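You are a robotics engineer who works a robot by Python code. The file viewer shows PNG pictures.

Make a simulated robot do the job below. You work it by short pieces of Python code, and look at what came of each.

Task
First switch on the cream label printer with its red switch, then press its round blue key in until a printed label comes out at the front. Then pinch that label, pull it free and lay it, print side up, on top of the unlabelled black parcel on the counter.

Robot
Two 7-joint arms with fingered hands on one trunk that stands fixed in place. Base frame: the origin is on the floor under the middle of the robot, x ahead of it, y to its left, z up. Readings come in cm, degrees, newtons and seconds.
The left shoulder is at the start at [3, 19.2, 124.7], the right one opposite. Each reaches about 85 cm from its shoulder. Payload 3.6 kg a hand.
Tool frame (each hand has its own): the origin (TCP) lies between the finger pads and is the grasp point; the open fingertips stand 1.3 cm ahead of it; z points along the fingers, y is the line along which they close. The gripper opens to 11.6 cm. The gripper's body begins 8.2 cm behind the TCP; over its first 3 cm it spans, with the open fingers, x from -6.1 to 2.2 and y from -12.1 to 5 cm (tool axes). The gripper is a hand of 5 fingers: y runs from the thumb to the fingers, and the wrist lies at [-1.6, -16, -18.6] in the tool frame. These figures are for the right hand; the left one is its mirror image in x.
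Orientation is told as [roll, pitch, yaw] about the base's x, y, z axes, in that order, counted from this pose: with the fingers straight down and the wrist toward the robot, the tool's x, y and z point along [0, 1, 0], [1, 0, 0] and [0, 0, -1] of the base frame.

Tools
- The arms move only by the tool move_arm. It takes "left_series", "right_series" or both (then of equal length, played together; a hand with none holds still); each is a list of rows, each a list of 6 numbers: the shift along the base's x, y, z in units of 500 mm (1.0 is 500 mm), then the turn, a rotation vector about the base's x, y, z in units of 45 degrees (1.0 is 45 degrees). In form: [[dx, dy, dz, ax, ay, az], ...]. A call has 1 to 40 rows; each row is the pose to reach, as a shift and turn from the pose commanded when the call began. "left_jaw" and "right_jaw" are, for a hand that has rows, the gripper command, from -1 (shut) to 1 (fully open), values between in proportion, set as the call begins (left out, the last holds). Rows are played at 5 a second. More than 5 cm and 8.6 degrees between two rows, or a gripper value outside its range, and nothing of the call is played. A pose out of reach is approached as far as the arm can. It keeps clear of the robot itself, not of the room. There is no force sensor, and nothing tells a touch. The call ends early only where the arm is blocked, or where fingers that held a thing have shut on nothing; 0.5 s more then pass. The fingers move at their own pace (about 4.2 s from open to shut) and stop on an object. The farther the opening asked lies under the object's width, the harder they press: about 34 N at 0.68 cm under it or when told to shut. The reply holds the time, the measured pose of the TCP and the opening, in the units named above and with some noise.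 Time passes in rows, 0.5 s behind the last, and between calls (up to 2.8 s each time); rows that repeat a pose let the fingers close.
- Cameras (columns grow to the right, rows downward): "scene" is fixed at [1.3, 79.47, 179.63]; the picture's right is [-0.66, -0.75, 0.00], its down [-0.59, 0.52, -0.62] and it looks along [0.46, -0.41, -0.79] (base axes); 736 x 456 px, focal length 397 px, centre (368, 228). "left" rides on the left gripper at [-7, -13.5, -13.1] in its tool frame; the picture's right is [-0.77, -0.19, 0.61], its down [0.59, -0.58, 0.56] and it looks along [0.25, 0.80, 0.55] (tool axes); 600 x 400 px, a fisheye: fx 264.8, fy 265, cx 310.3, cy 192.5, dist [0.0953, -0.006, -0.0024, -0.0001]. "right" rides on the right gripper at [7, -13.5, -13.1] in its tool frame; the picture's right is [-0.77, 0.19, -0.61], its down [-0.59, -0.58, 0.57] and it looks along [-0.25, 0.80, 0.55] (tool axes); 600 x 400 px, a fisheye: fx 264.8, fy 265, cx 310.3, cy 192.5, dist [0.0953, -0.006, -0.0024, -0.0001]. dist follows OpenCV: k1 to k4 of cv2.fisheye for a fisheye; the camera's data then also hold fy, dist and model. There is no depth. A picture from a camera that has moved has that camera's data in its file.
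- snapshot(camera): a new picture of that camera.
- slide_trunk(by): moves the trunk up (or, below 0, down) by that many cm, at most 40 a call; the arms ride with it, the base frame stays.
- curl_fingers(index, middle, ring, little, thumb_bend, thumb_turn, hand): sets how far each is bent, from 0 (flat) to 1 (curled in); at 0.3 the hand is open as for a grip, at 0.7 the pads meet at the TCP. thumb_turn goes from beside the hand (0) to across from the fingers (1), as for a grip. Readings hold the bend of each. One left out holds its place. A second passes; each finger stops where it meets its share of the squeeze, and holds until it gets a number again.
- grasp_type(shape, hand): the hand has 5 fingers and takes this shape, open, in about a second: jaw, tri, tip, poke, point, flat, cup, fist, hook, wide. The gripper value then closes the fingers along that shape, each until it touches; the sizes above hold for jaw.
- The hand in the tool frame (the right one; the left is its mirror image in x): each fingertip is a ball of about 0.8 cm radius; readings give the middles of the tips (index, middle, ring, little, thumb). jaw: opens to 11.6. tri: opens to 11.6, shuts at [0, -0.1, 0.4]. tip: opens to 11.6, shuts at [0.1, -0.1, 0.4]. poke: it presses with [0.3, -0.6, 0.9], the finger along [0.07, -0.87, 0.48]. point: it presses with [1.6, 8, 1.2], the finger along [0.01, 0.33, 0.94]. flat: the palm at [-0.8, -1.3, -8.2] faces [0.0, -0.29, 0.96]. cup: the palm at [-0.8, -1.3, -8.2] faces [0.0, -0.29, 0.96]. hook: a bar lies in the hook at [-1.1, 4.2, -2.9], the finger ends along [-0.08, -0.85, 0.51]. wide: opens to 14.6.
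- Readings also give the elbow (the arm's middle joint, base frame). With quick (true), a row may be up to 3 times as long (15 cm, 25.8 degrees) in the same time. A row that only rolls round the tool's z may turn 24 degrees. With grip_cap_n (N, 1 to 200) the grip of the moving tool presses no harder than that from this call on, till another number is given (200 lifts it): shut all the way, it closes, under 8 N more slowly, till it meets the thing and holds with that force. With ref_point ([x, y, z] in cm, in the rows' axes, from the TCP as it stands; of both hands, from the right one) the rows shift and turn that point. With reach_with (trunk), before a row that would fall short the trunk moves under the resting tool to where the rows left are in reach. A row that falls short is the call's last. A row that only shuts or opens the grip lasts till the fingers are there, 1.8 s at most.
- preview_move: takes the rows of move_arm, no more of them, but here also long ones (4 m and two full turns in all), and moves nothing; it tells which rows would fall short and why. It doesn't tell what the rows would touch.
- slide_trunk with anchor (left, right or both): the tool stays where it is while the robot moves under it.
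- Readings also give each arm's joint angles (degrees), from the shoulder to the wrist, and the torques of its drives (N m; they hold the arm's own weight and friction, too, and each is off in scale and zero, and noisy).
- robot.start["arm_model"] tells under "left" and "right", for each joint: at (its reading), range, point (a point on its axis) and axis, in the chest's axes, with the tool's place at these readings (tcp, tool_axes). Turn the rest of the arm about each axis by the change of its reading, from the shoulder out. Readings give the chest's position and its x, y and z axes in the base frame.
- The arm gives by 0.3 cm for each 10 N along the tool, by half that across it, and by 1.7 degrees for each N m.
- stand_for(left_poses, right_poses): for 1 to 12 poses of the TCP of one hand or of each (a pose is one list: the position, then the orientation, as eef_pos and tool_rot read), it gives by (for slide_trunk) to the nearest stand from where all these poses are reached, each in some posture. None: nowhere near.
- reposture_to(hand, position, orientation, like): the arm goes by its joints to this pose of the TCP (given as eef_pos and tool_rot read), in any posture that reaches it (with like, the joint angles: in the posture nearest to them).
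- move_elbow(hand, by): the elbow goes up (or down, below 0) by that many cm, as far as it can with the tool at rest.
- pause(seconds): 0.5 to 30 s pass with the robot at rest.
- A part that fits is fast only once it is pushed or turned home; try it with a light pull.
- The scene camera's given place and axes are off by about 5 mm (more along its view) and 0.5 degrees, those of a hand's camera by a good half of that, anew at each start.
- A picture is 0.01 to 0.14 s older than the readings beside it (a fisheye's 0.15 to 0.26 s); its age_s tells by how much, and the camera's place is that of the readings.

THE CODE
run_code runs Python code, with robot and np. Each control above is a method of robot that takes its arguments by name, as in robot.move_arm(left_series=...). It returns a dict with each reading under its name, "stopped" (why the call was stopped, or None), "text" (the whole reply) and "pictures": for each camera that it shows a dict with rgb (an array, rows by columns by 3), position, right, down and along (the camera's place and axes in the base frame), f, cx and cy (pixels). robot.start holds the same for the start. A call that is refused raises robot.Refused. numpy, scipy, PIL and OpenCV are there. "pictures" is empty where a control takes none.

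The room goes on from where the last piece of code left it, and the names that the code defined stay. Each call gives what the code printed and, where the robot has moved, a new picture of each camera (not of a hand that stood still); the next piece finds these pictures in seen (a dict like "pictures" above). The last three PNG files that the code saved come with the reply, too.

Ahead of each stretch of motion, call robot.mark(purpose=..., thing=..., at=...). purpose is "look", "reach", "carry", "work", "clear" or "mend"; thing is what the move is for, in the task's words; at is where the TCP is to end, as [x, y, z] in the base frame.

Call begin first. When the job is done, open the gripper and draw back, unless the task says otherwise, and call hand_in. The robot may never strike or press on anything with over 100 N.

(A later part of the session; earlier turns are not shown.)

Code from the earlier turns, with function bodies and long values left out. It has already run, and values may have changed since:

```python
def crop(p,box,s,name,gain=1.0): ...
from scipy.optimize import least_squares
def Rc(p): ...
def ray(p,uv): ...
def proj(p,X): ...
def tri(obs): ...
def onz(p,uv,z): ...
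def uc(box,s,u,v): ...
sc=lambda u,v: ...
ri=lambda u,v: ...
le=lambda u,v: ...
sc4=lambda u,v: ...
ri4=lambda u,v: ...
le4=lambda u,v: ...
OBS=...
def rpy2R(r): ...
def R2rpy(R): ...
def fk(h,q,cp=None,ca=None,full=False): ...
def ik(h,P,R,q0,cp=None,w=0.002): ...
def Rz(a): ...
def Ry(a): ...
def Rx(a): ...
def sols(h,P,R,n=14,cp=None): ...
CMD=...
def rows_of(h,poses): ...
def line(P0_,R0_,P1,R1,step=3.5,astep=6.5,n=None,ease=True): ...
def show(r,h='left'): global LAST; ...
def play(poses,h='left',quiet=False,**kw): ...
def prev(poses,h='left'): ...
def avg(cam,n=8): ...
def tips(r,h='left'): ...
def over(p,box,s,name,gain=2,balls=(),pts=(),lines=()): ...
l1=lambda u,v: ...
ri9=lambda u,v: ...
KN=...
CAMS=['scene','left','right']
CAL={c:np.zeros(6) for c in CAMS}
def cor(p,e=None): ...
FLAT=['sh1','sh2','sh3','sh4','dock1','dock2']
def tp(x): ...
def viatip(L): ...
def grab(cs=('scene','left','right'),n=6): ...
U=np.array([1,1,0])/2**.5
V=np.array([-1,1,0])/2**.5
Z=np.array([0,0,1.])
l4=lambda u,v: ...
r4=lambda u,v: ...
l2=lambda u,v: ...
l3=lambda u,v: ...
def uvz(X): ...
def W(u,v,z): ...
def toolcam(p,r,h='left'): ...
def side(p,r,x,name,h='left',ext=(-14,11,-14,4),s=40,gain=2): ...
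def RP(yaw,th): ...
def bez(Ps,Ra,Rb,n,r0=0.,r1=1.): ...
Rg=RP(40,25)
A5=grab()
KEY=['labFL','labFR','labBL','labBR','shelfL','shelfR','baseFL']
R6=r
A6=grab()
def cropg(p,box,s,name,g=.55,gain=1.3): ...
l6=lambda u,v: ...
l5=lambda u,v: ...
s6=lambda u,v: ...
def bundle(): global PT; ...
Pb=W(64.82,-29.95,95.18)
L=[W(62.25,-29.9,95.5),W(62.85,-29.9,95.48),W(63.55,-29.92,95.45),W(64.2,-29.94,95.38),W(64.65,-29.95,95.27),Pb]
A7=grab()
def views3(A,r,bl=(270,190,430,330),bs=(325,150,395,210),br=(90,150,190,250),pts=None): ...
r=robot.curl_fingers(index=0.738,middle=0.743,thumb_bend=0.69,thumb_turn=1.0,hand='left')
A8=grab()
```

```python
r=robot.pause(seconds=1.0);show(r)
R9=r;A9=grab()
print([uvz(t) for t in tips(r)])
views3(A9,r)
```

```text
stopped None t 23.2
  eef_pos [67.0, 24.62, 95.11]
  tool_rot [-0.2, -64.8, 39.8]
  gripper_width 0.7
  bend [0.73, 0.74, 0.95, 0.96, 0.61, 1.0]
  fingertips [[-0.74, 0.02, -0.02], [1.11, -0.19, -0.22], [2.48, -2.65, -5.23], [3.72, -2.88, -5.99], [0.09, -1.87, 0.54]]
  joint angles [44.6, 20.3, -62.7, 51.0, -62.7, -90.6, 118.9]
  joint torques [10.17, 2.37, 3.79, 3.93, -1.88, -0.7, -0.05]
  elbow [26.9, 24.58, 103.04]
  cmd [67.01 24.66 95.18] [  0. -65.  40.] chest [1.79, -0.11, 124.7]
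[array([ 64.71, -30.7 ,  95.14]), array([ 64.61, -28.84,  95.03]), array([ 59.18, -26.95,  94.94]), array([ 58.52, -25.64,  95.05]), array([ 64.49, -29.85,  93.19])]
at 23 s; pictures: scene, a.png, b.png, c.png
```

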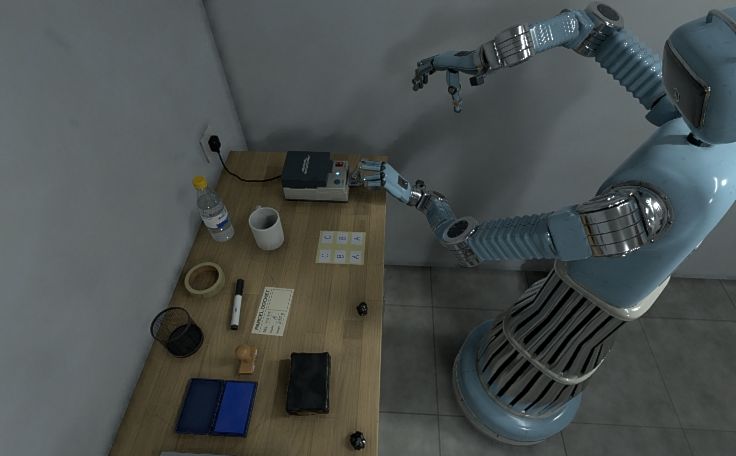

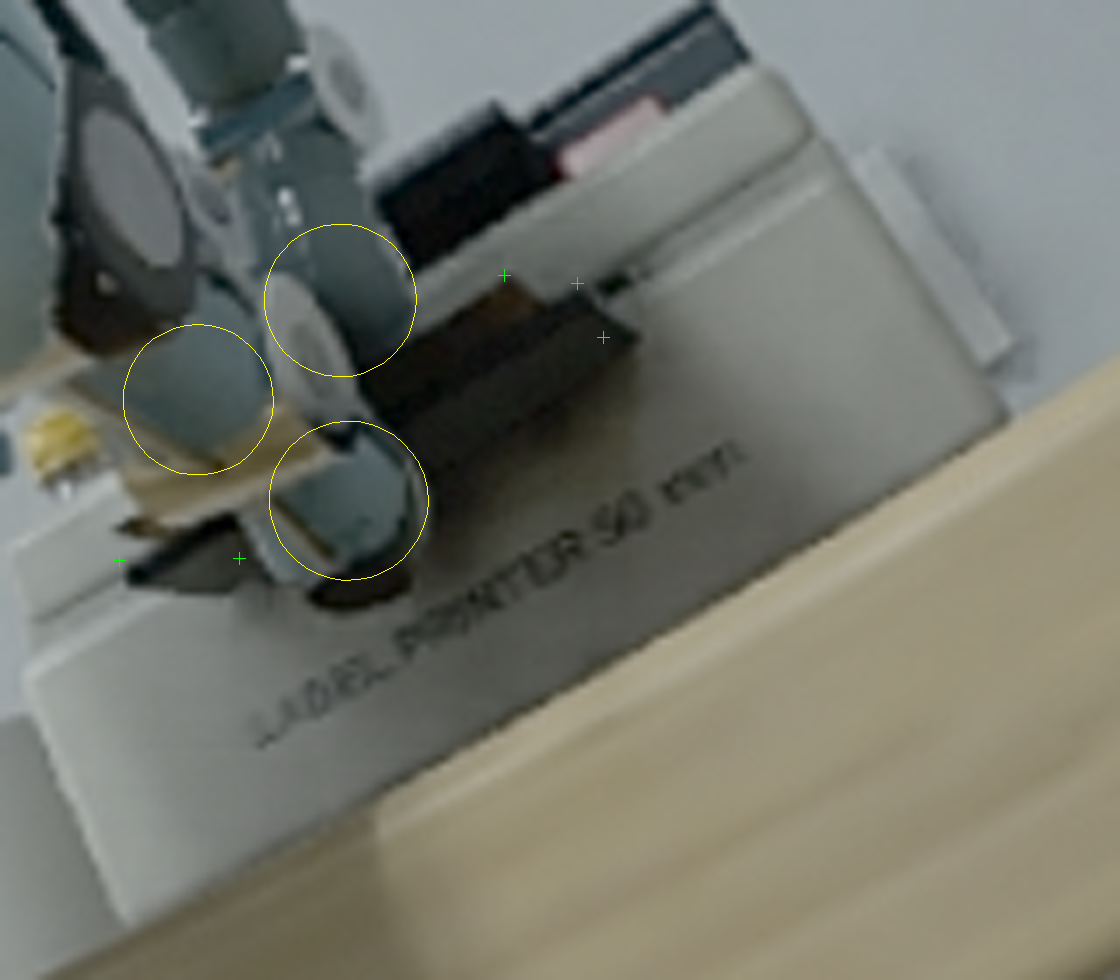

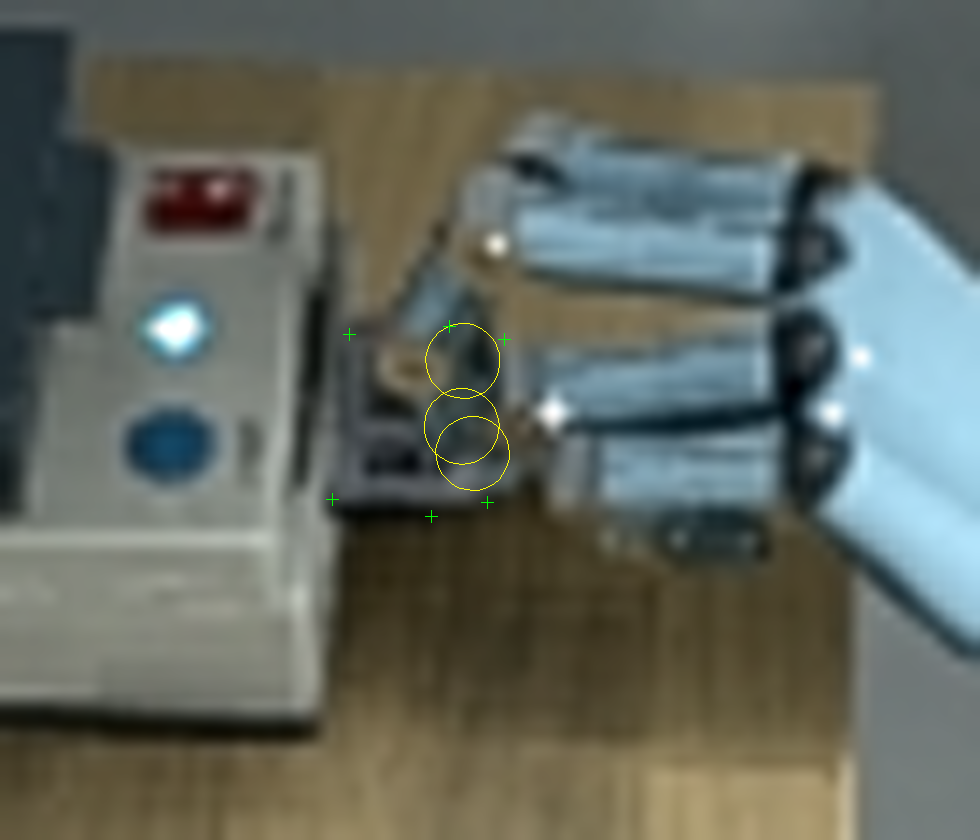

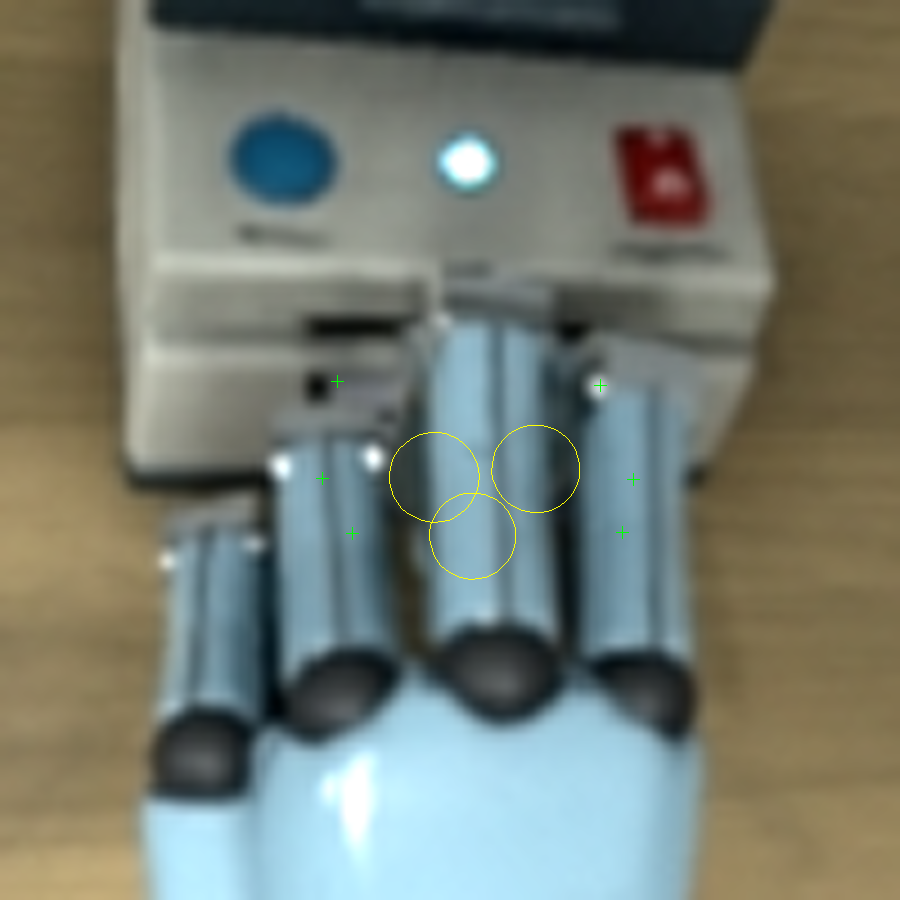

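```python
r=play([(CMD['left'][0]-Z*.16,Rg)]);print([uvz(t) for t in tips(r)[[0,1,4]]])
r=robot.curl_fingers(index=0.77,middle=0.77,thumb_bend=0.69,hand='left');show(r)
R10=r;A10=grab()
print([uvz(t) for t in tips(r)[[0,1,4]]])
views3(A10,r)
```

```text
stopped None t 23.7
  eef_pos [66.96, 24.65, 94.94]
  tool_rot [-0.2, -64.9, 39.8]
  gripper_width 0.67
  bend [0.73, 0.74, 0.95, 0.96, 0.61, 1.0]
  fingertips [[-0.74, 0.02, -0.02], [1.11, -0.19, -0.22], [2.48, -2.65, -5.23], [3.72, -2.88, -5.99], [0.27, -1.91, 0.45]]
  joint angles [44.6, 20.0, -62.8, 50.3, -62.8, -90.6, 119.2]
  joint torques [9.39, 2.08, 3.72, 4.05, -1.11, -0.39, -0.1]
  elbow [26.86, 24.2, 102.79]
  cmd [67.01 24.66 95.02] [  0. -65.  40.] chest [1.75, -0.12, 124.71]
[array([ 64.7 , -30.65,  94.97]), array([ 64.6 , -28.79,  94.86]), array([ 64.4 , -29.61,  93.02])]
stopped None t 25.0
  eef_pos [67.15, 24.78, 94.8]
  tool_rot [-0.2, -64.8, 39.8]
  gripper_width 0.39
  bend [0.76, 0.76, 0.95, 0.96, 0.69, 1.0]
  fingertips [[-0.57, -0.83, -0.46], [1.13, -0.65, -0.49], [2.48, -2.65, -5.23], [3.72, -2.88, -5.99], [0.26, -2.02, 0.52]]
  joint angles [44.6, 20.0, -62.8, 50.2, -62.7, -90.5, 119.3]
  joint torques [10.66, 2.12, 3.73, 3.99, -1.98, -0.71, -0.09]
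  elbow [26.86, 24.2, 102.79]
  cmd [67.01 24.66 95.02] [  0. -65.  40.] chest [1.79, -0.11, 124.7]
[array([ 64.18, -30.46,  94.25]), array([ 64.39, -28.77,  94.42]), array([ 64.64, -29.67,  92.75])]
at 25 s; pictures: scene, left, a.png, b.png, c.png
```

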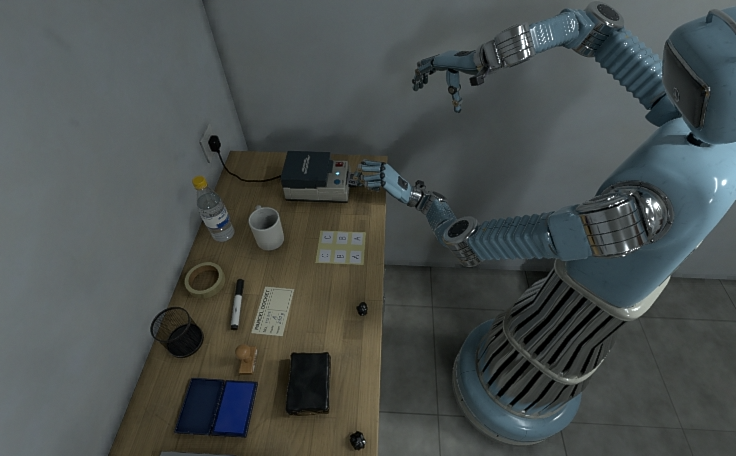

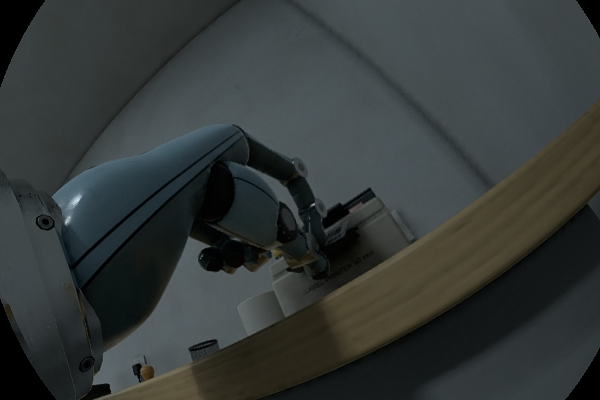

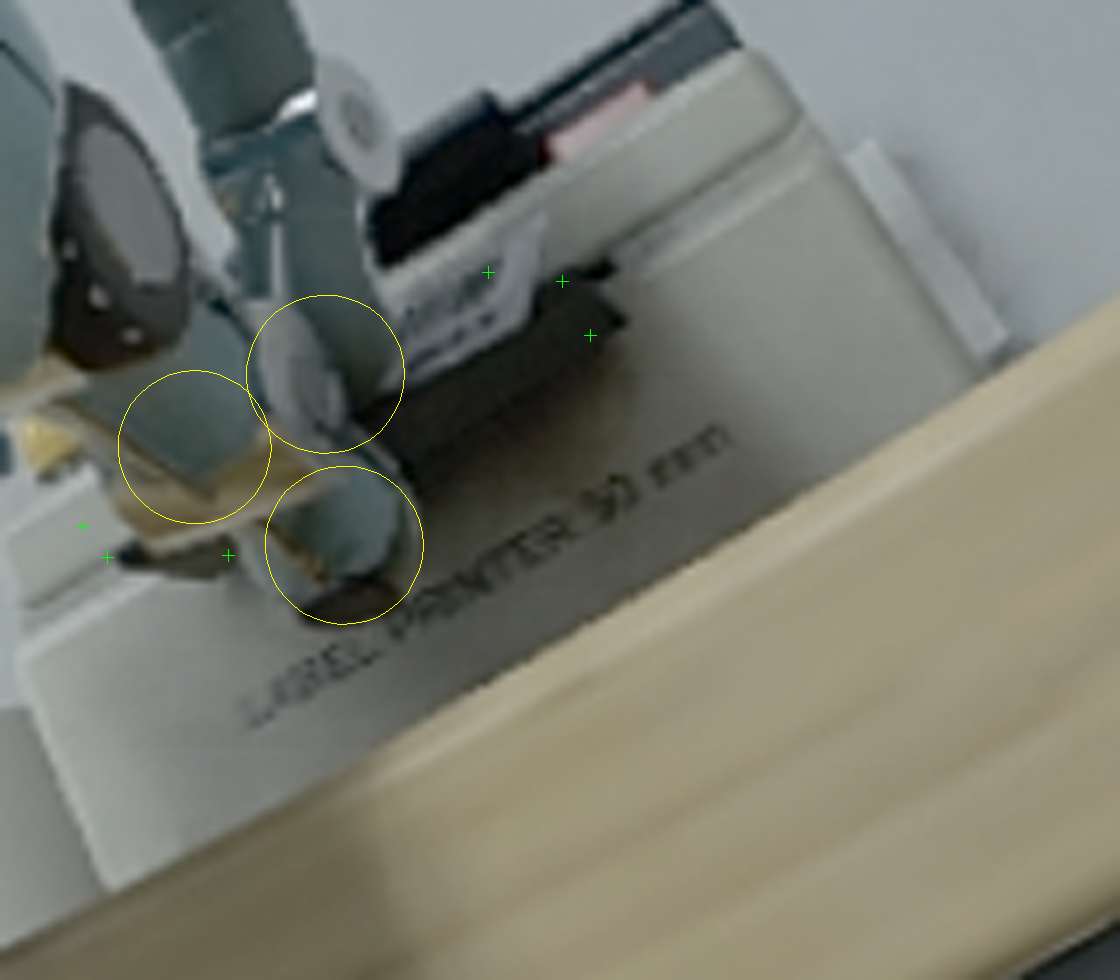

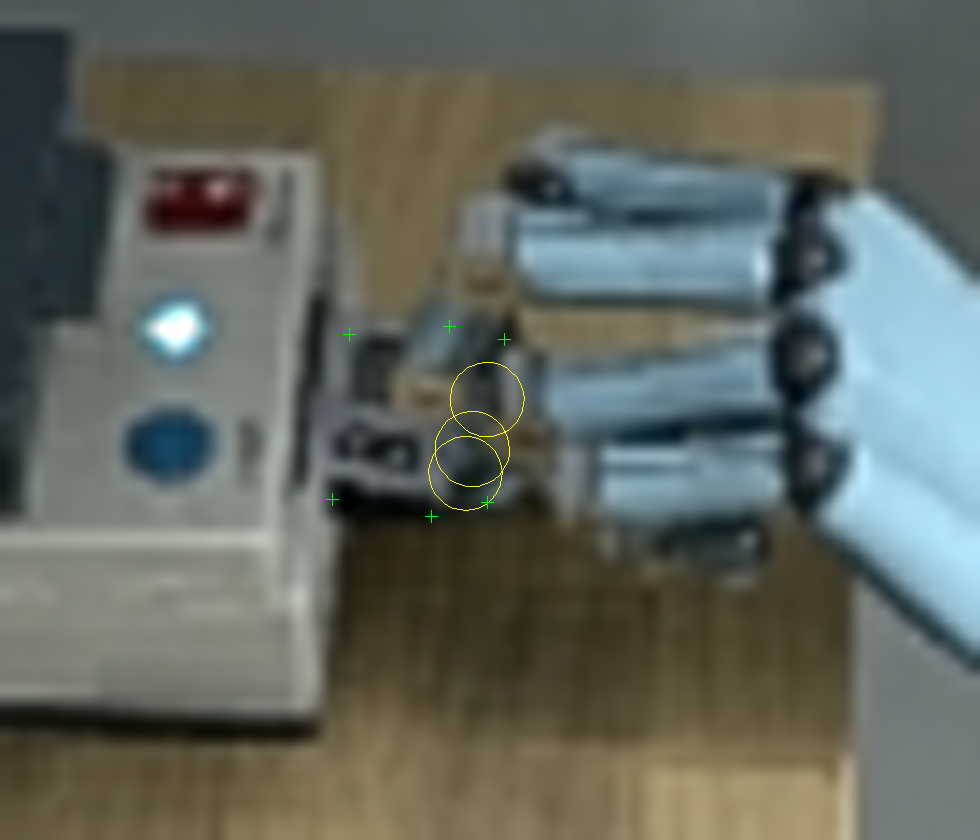

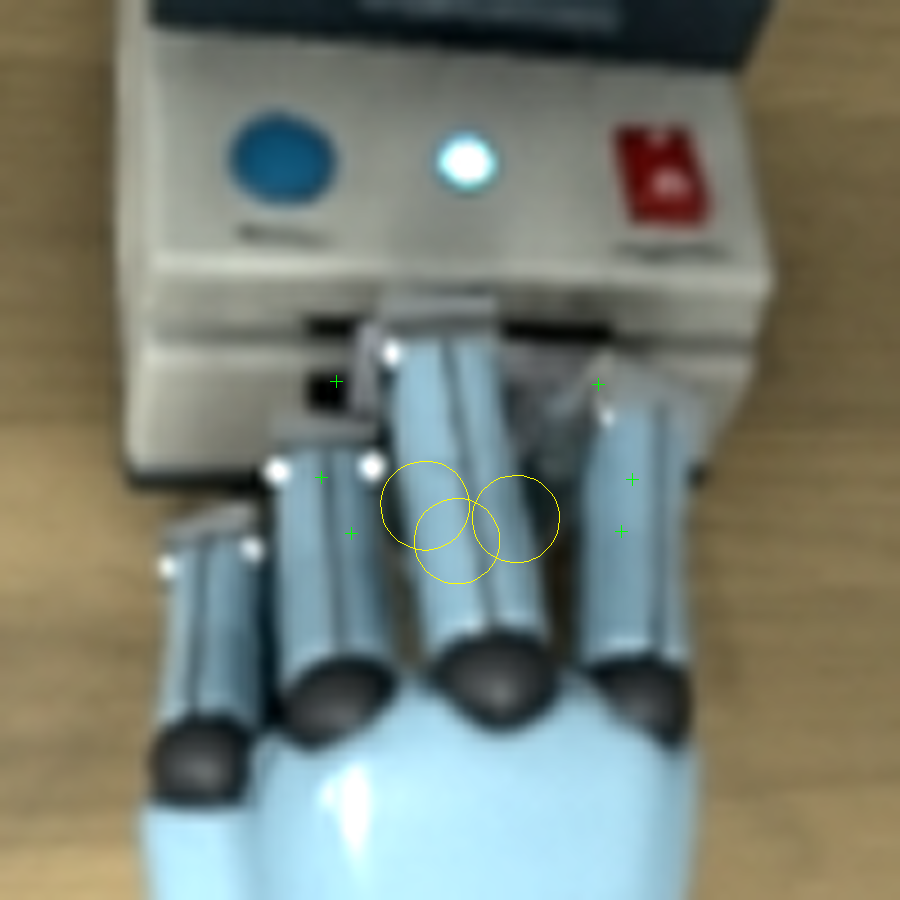

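```python
Pc=CMD['left'][0].copy()
robot.mark(purpose='work',thing='printed label',at=(Pc-U*4+Z*2).tolist())
r=play([(Pc-U*a+Z*b,Rg) for a,b in [(.08,.15),(.25,.45),(.45,.75),(.55,.9)]])
R11=r;A11=grab()
print([uvz(t) for t in tips(r)[[0,1,4]]])
views3(A11,r)
```

```text
stopped None t 26.2
  eef_pos [66.79, 24.27, 95.89]
  tool_rot [-0.1, -64.9, 39.9]
  gripper_width 0.43
  bend [0.77, 0.77, 0.95, 0.96, 0.69, 1.0]
  fingertips [[-0.68, -0.78, -0.71], [1.07, -0.79, -0.76], [2.48, -2.65, -5.23], [3.72, -2.88, -5.99], [0.2, -2.18, 0.6]]
  joint angles [44.2, 21.4, -62.5, 54.7, -62.7, -91.6, 116.4]
  joint torques [9.98, 2.42, 3.96, 3.97, -2.01, -0.72, -0.02]
  elbow [26.57, 25.0, 103.15]
  cmd [66.62 24.27 95.92] [  0. -65.  40.] chest [1.79, -0.11, 124.7]
[array([ 63.36, -30.66,  95.49]), array([ 63.47, -28.91,  95.5 ]), array([ 64.03, -29.83,  93.66])]
at 26 s; pictures: scene, left, a.png, b.png, c.png
```

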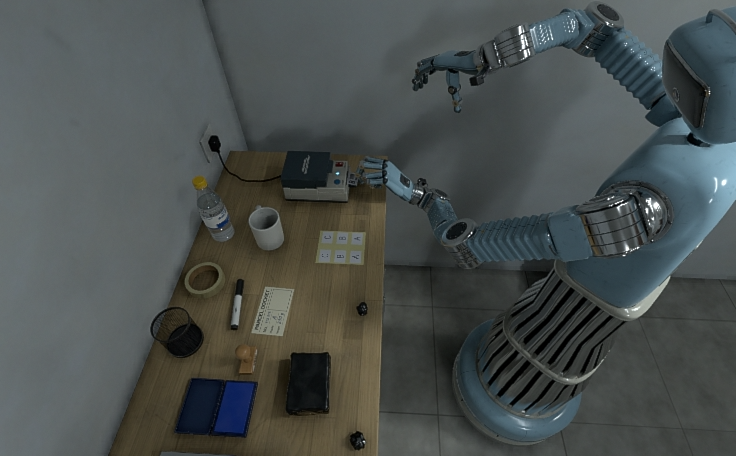

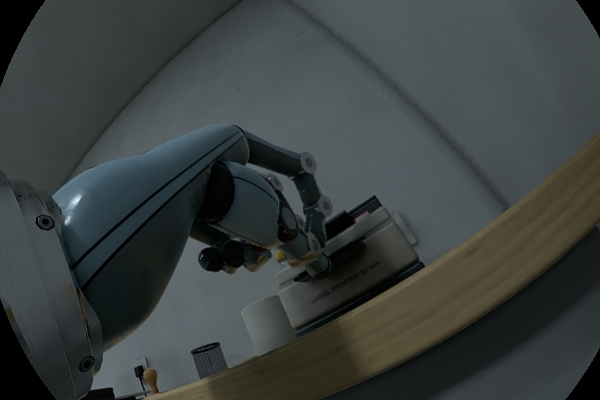

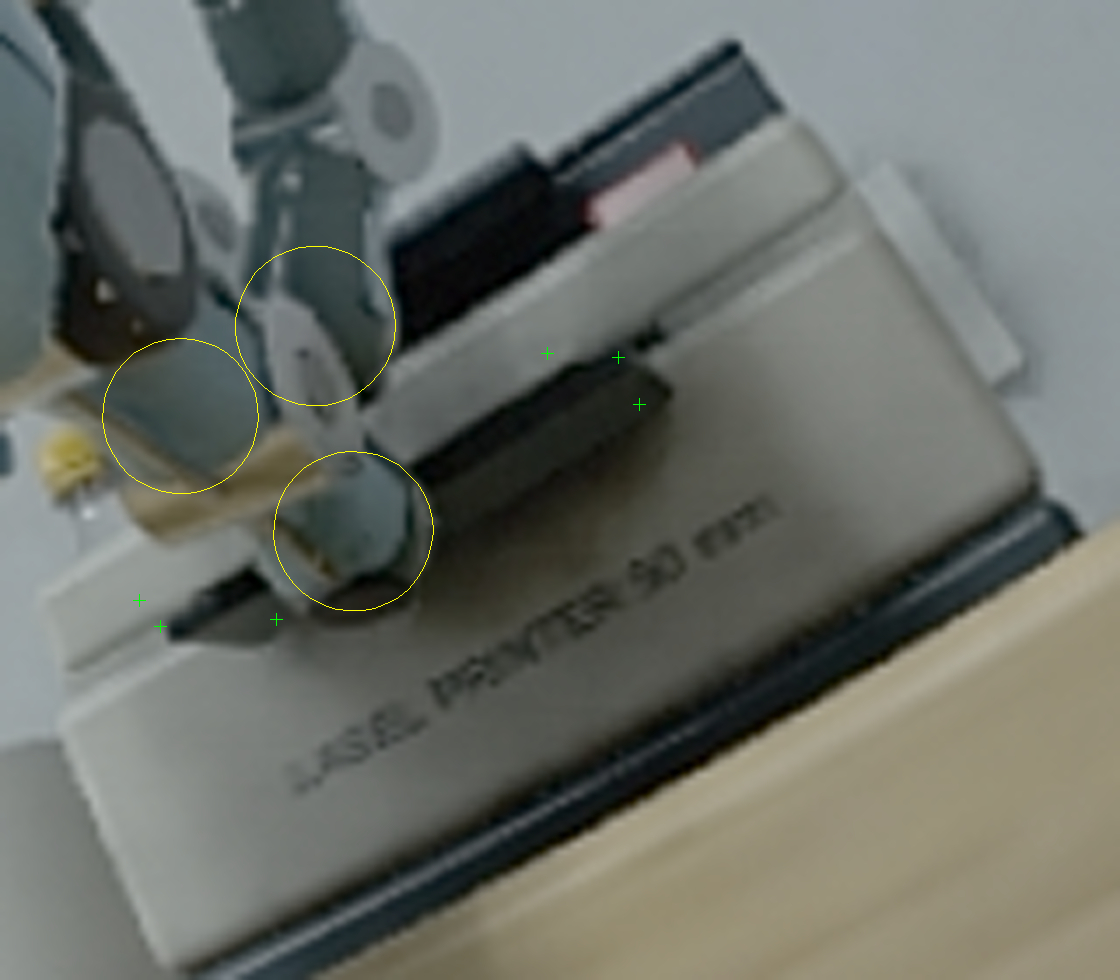

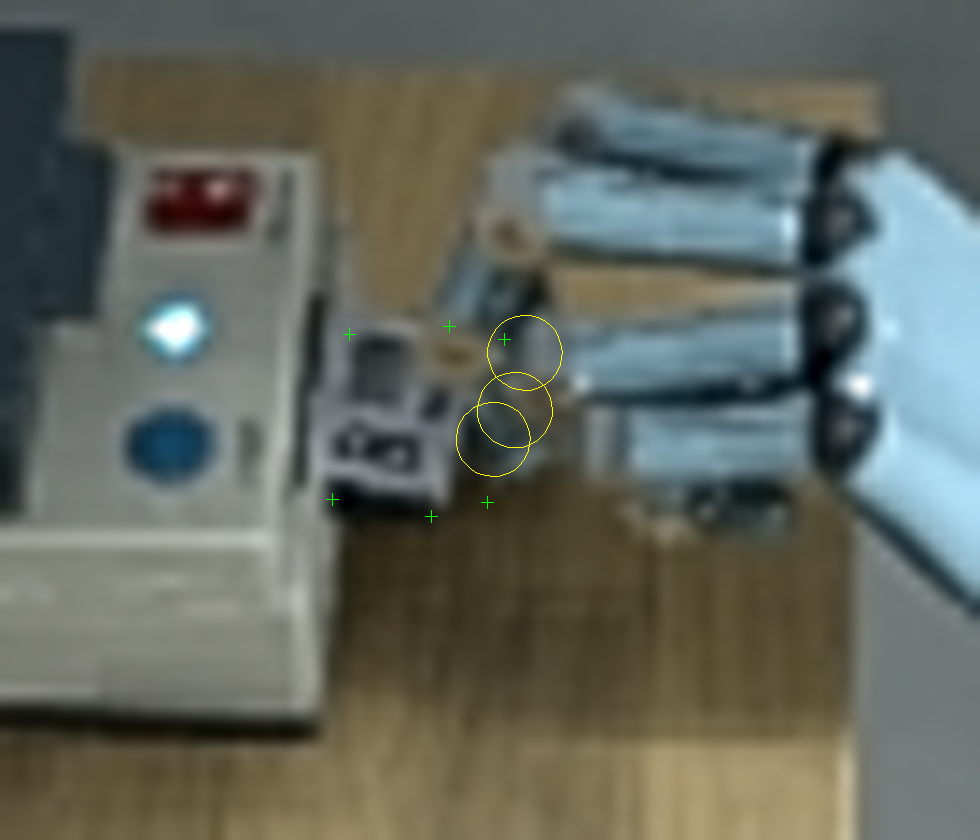

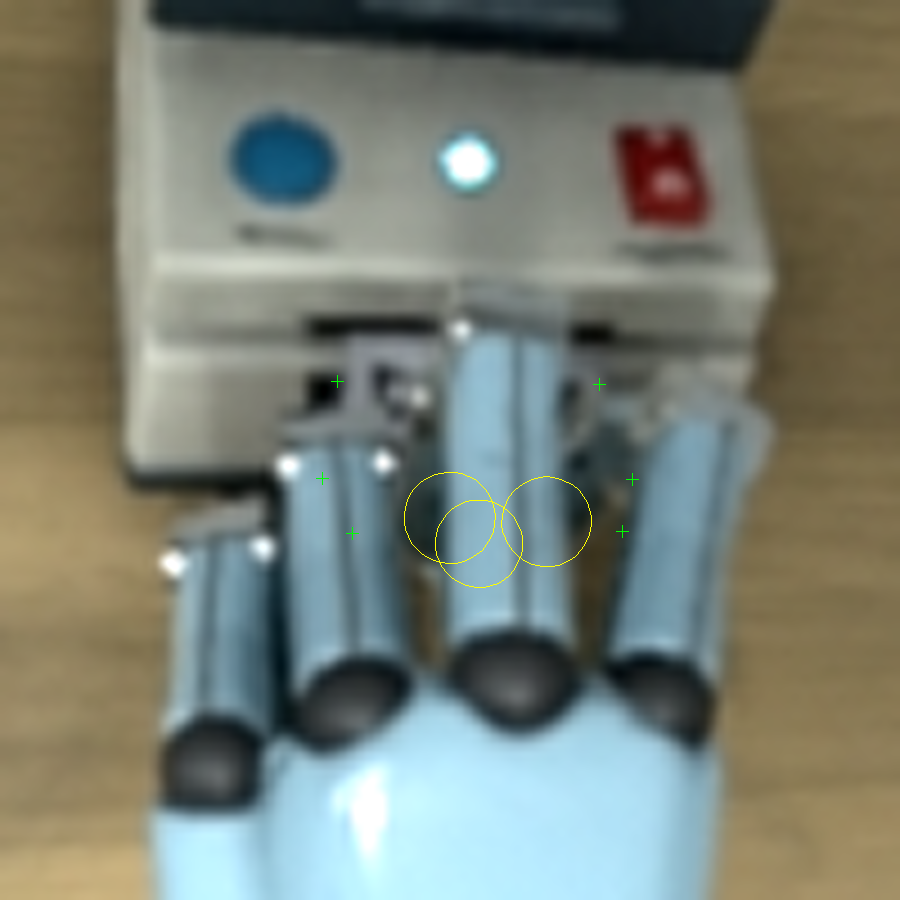

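```python
A11=grab(n=16)
cropg(A11['left'],(270,195,380,295),11,'a.png',g=.5,gain=1.6)
cropg(A11['scene'],(335,160,385,200),20,'b.png',g=.7)
cropg(A10['left'],(270,195,380,295),11,'c.png',g=.5,gain=1.6)
```

```text
at 26 s; pictures: a.png, b.png, c.png
```

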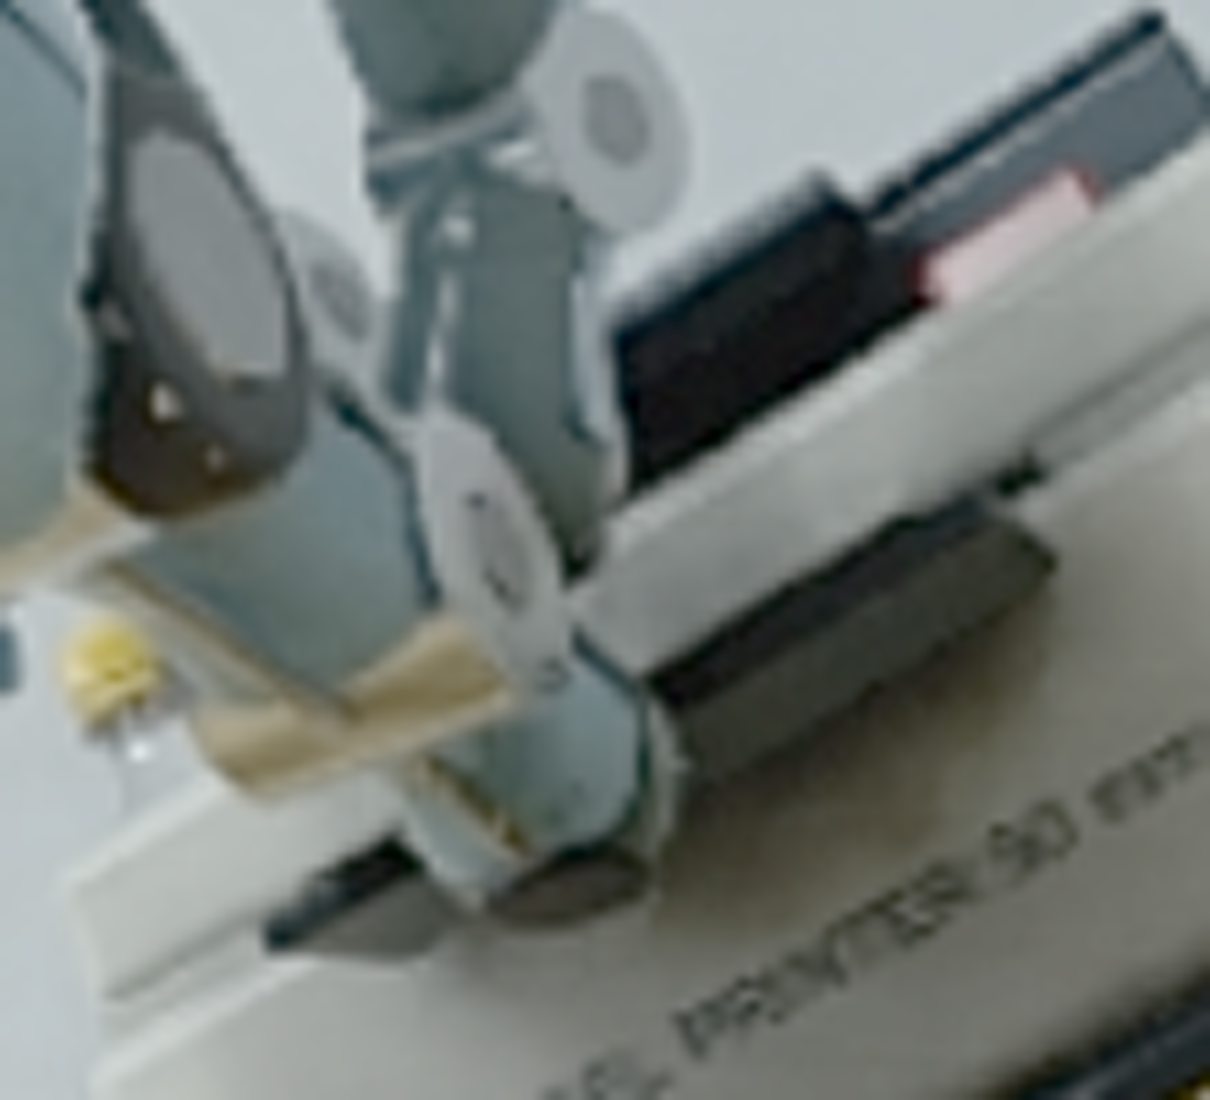

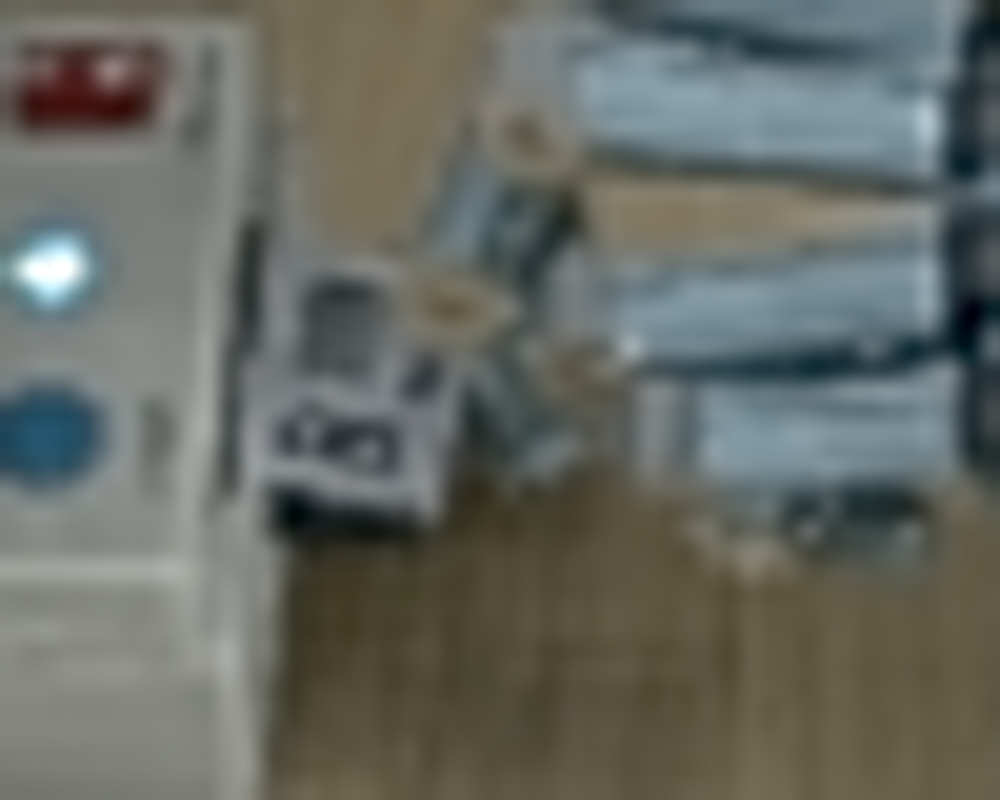

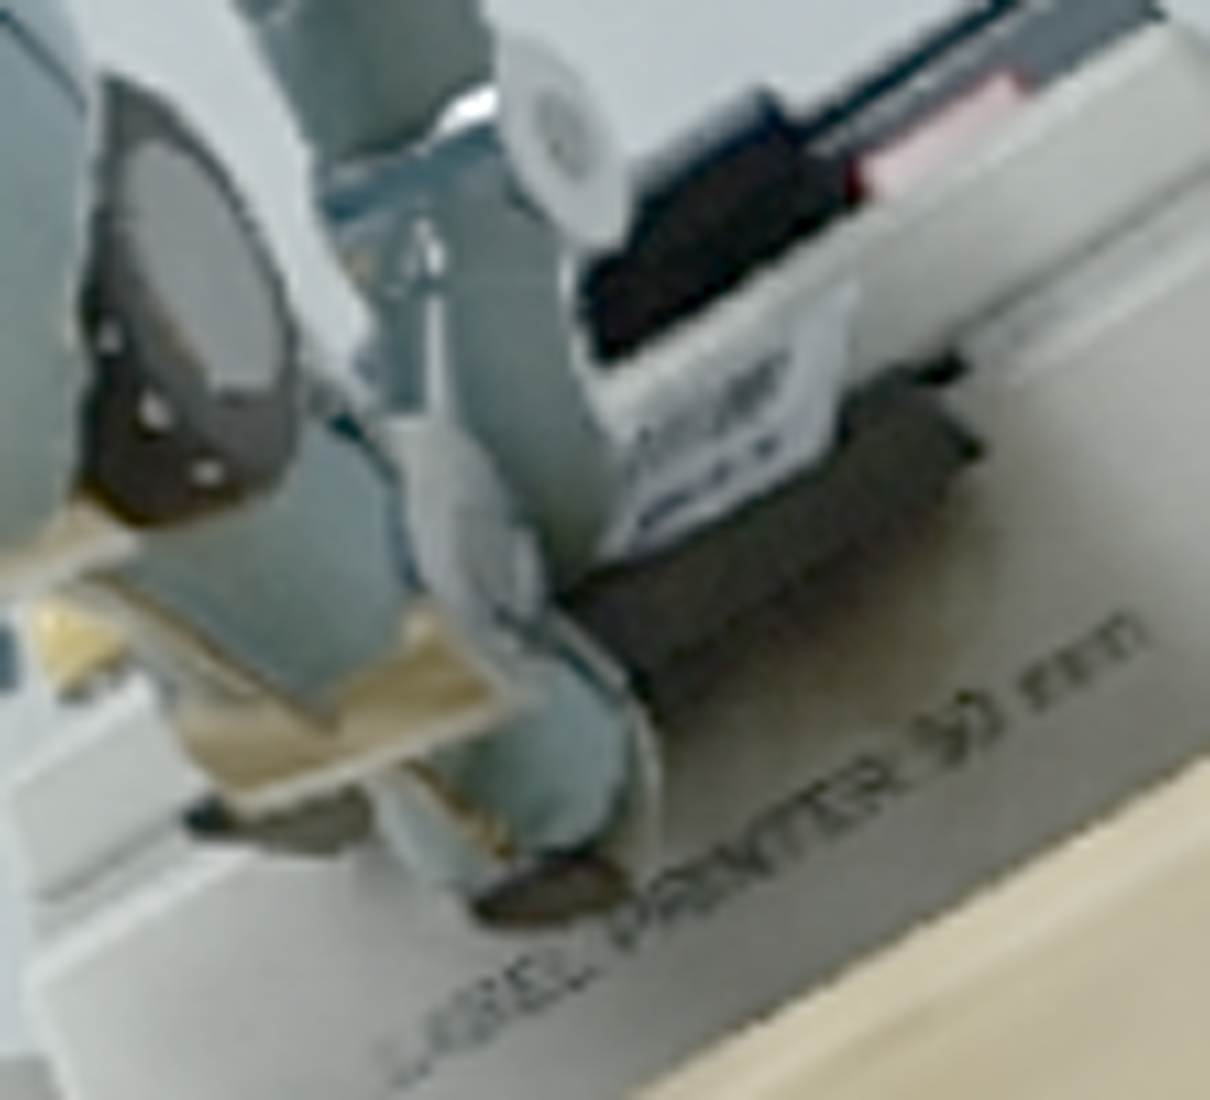

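```python
s11=lambda u,v:(cor(A11['scene']),uc((335,160),20,u,v))
print('farL',uvz(tri([s11(243,485),(cor(A11['right']),uc((90,150),9,349,335))])[0]),'nearL',uvz(onz(*s11(443,524),94.0)))
robot.mark(purpose='mend',thing='printed label',at=W(64.8,-30,94.5).tolist())
r=robot.curl_fingers(thumb_bend=0.57,hand='left');show(r)
r=robot.curl_fingers(index=0.712,middle=0.715,hand='left');show(r)
R12=r;A12=grab(n=10)
print([uvz(t) for t in tips(r)[[0,1,4]]])
views3(A12,r)
```

```text
farL [ 67.88 -27.62  94.67] nearL [ 64.79 -27.43  94.  ]
stopped None t 27.1
  eef_pos [66.79, 24.26, 95.86]
  tool_rot [0.0, -64.9, 39.8]
  gripper_width 0.61
  bend [0.77, 0.77, 0.95, 0.96, 0.56, 1.0]
  fingertips [[-0.68, -0.78, -0.71], [1.07, -0.79, -0.76], [2.48, -2.65, -5.23], [3.72, -2.88, -5.99], [0.01, -2.35, 0.55]]
  joint angles [44.2, 21.4, -62.5, 54.6, -62.7, -91.6, 116.5]
  joint torques [10.13, 2.18, 3.9, 4.13, -2.0, -0.71, -0.08]
  elbow [26.57, 25.0, 103.15]
  cmd [66.62 24.27 95.92] [  0. -65.  40.] chest [1.79, -0.11, 124.7]
stopped None t 28.4
  eef_pos [66.79, 24.26, 95.86]
  tool_rot [0.0, -64.9, 39.8]
  gripper_width 1.33
  bend [0.73, 0.72, 0.95, 0.96, 0.55, 1.0]
  fingertips [[-1.15, 0.03, -0.05], [1.14, 0.28, -0.12], [2.48, -2.65, -5.23], [3.72, -2.88, -5.99], [-0.05, -2.51, 0.6]]
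  joint angles [44.2, 21.4, -62.5, 54.6, -62.7, -91.6, 116.5]
  joint torques [10.37, 2.32, 4.07, 4.15, -2.02, -0.7, -0.1]
  elbow [26.57, 25.0, 103.15]
  cmd [66.62 24.27 95.92] [  0. -65.  40.] chest [1.79, -0.11, 124.7]
[array([ 64.25, -31.22,  95.91]), array([ 64.5 , -28.94,  96.16]), array([ 63.86, -30.08,  93.33])]
at 28 s; pictures: scene, left, a.png, b.png, c.png
```

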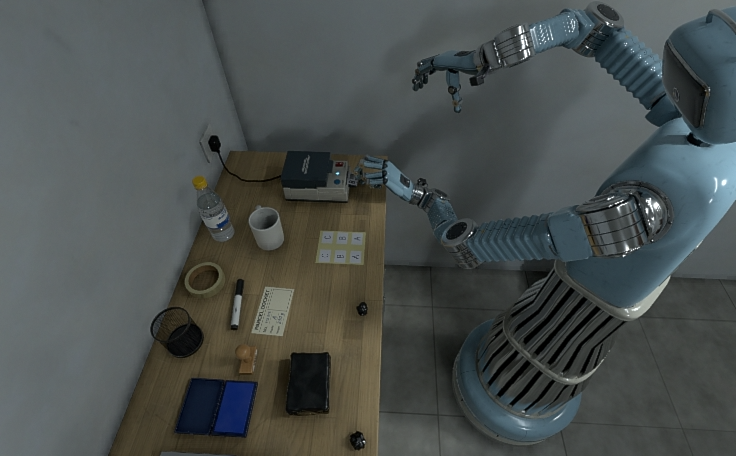

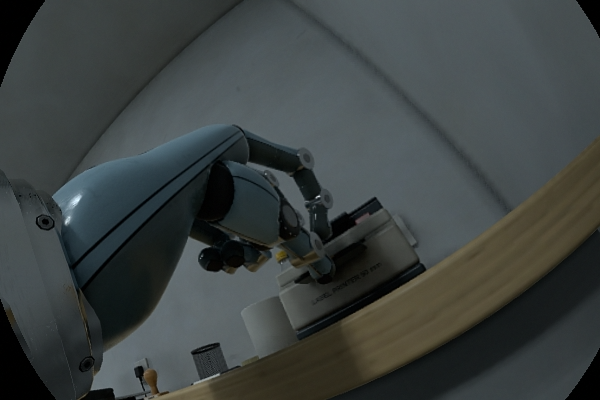

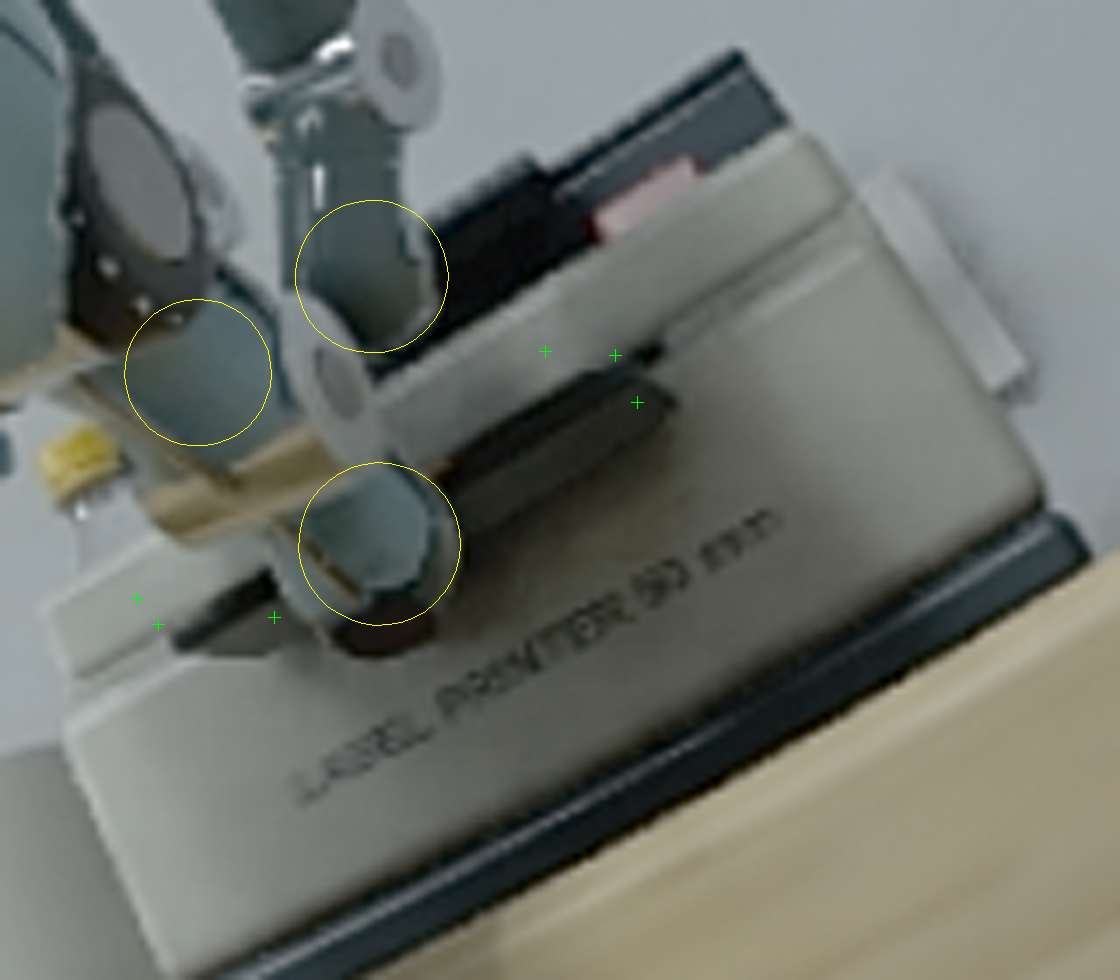

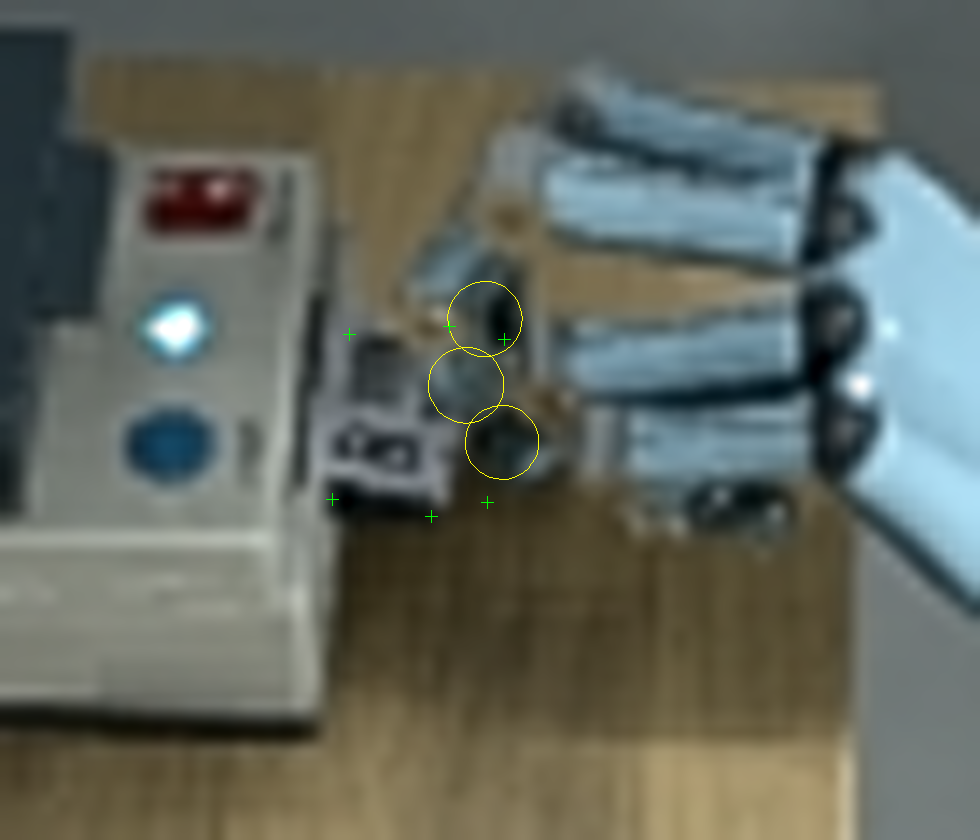

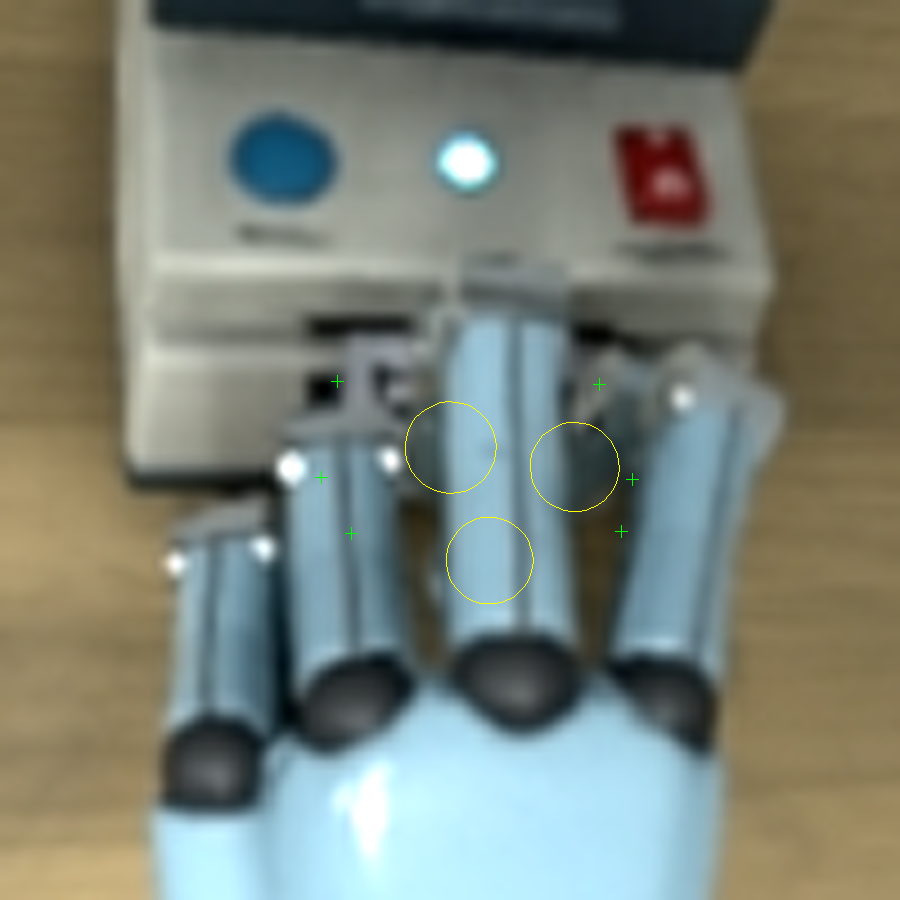

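```python
Pc=CMD['left'][0].copy()
r=play(line(Pc,Rg,Pc-U*.7-Z*.3+V*.1,Rg,n=3),quiet=True)
r=robot.slide_trunk(by=-12,anchor='left');show(r);print(r['text'])
R13=r;A13=grab(n=10)
print([uvz(t) for t in tips(r)[[0,1,4]]])
views3(A13,r,br=(60,90,220,250))
```

```text
stopped None t 31.8
  eef_pos [66.09, 23.8, 95.77]
  tool_rot [-0.1, -65.1, 40.0]
  gripper_width 1.96
  bend [0.71, 0.71, 0.95, 0.96, 0.56, 1.0]
  fingertips [[-1.15, 0.37, 0.31], [1.1, 0.57, 0.27], [2.48, -2.65, -5.23], [3.72, -2.88, -5.99], [0.0, -2.87, 0.51]]
  joint angles [48.7, 36.6, -57.9, 90.2, -59.0, -98.2, 93.6]
  joint torques [9.56, 2.86, 5.38, 4.3, -2.31, -0.07, -0.06]
  elbow [28.81, 31.99, 93.95]
  cmd [66.06 23.84 95.62] [  0. -65.  40.] chest [4.26, -0.01, 112.56]
clock: 31.8
left_eef_pos: [66.09, 23.8, 95.77]
left_tool_rot: [-0.1, -65.1, 40.0]
left_gripper_width: 1.96
left_shape: fingers
left_bend: [0.71, 0.71, 0.95, 0.96, 0.56, 1.0]
left_fingertips: [[-1.15, 0.37, 0.31], [1.1, 0.57, 0.27], [2.48, -2.65, -5.23], [3.72, -2.88, -5.99], [0.0, -2.87, 0.51]]
left_joint angles: [48.7, 36.6, -57.9, 90.2, -59.0, -98.2, 93.6]
left_joint torques: [9.56, 2.86, 5.38, 4.3, -2.31, -0.07, -0.06]
left_elbow: [28.81, 31.99, 93.95]
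right_eef_pos: [55.37, 7.24, 108.95]
right_tool_rot: [0.0, -0.1, 0.1]
right_gripper_width: 11.59
right_shape: jaw
right_bend: [0.3, 0.3, 0.3, 0.3, 0.3, 0.98]
right_fingertips: [[0.88, 6.58, 0.51], [-0.93, 6.61, 0.49], [-2.79, 6.57, 0.01], [-4.37, 6.66, -2.05], [0.04, -6.71, 0.44]]
right_joint angles: [113.9, 39.1, -72.0, 105.0, -116.7, 91.9, -90.1]
right_joint torques: [14.98, 4.15, 6.23, -2.28, -1.61, -0.18, 0.14]
right_elbow: [37.51, -23.47, 125.91]
trunk travel left (down, up): [-31.9, 44.4]
chest position: [4.26, -0.01, 112.56]
chest axes: [[0.9898, 0.0, -0.1422], [0.0, 1.0, -0.0001], [0.1422, 0.0001, 0.9898]]
[array([ 63.9 , -31.09,  95.98]), array([ 64.14, -28.85,  96.17]), array([ 62.82, -29.84,  92.95])]
at 32 s; pictures: scene, right, left, a.png, b.png, c.png
```

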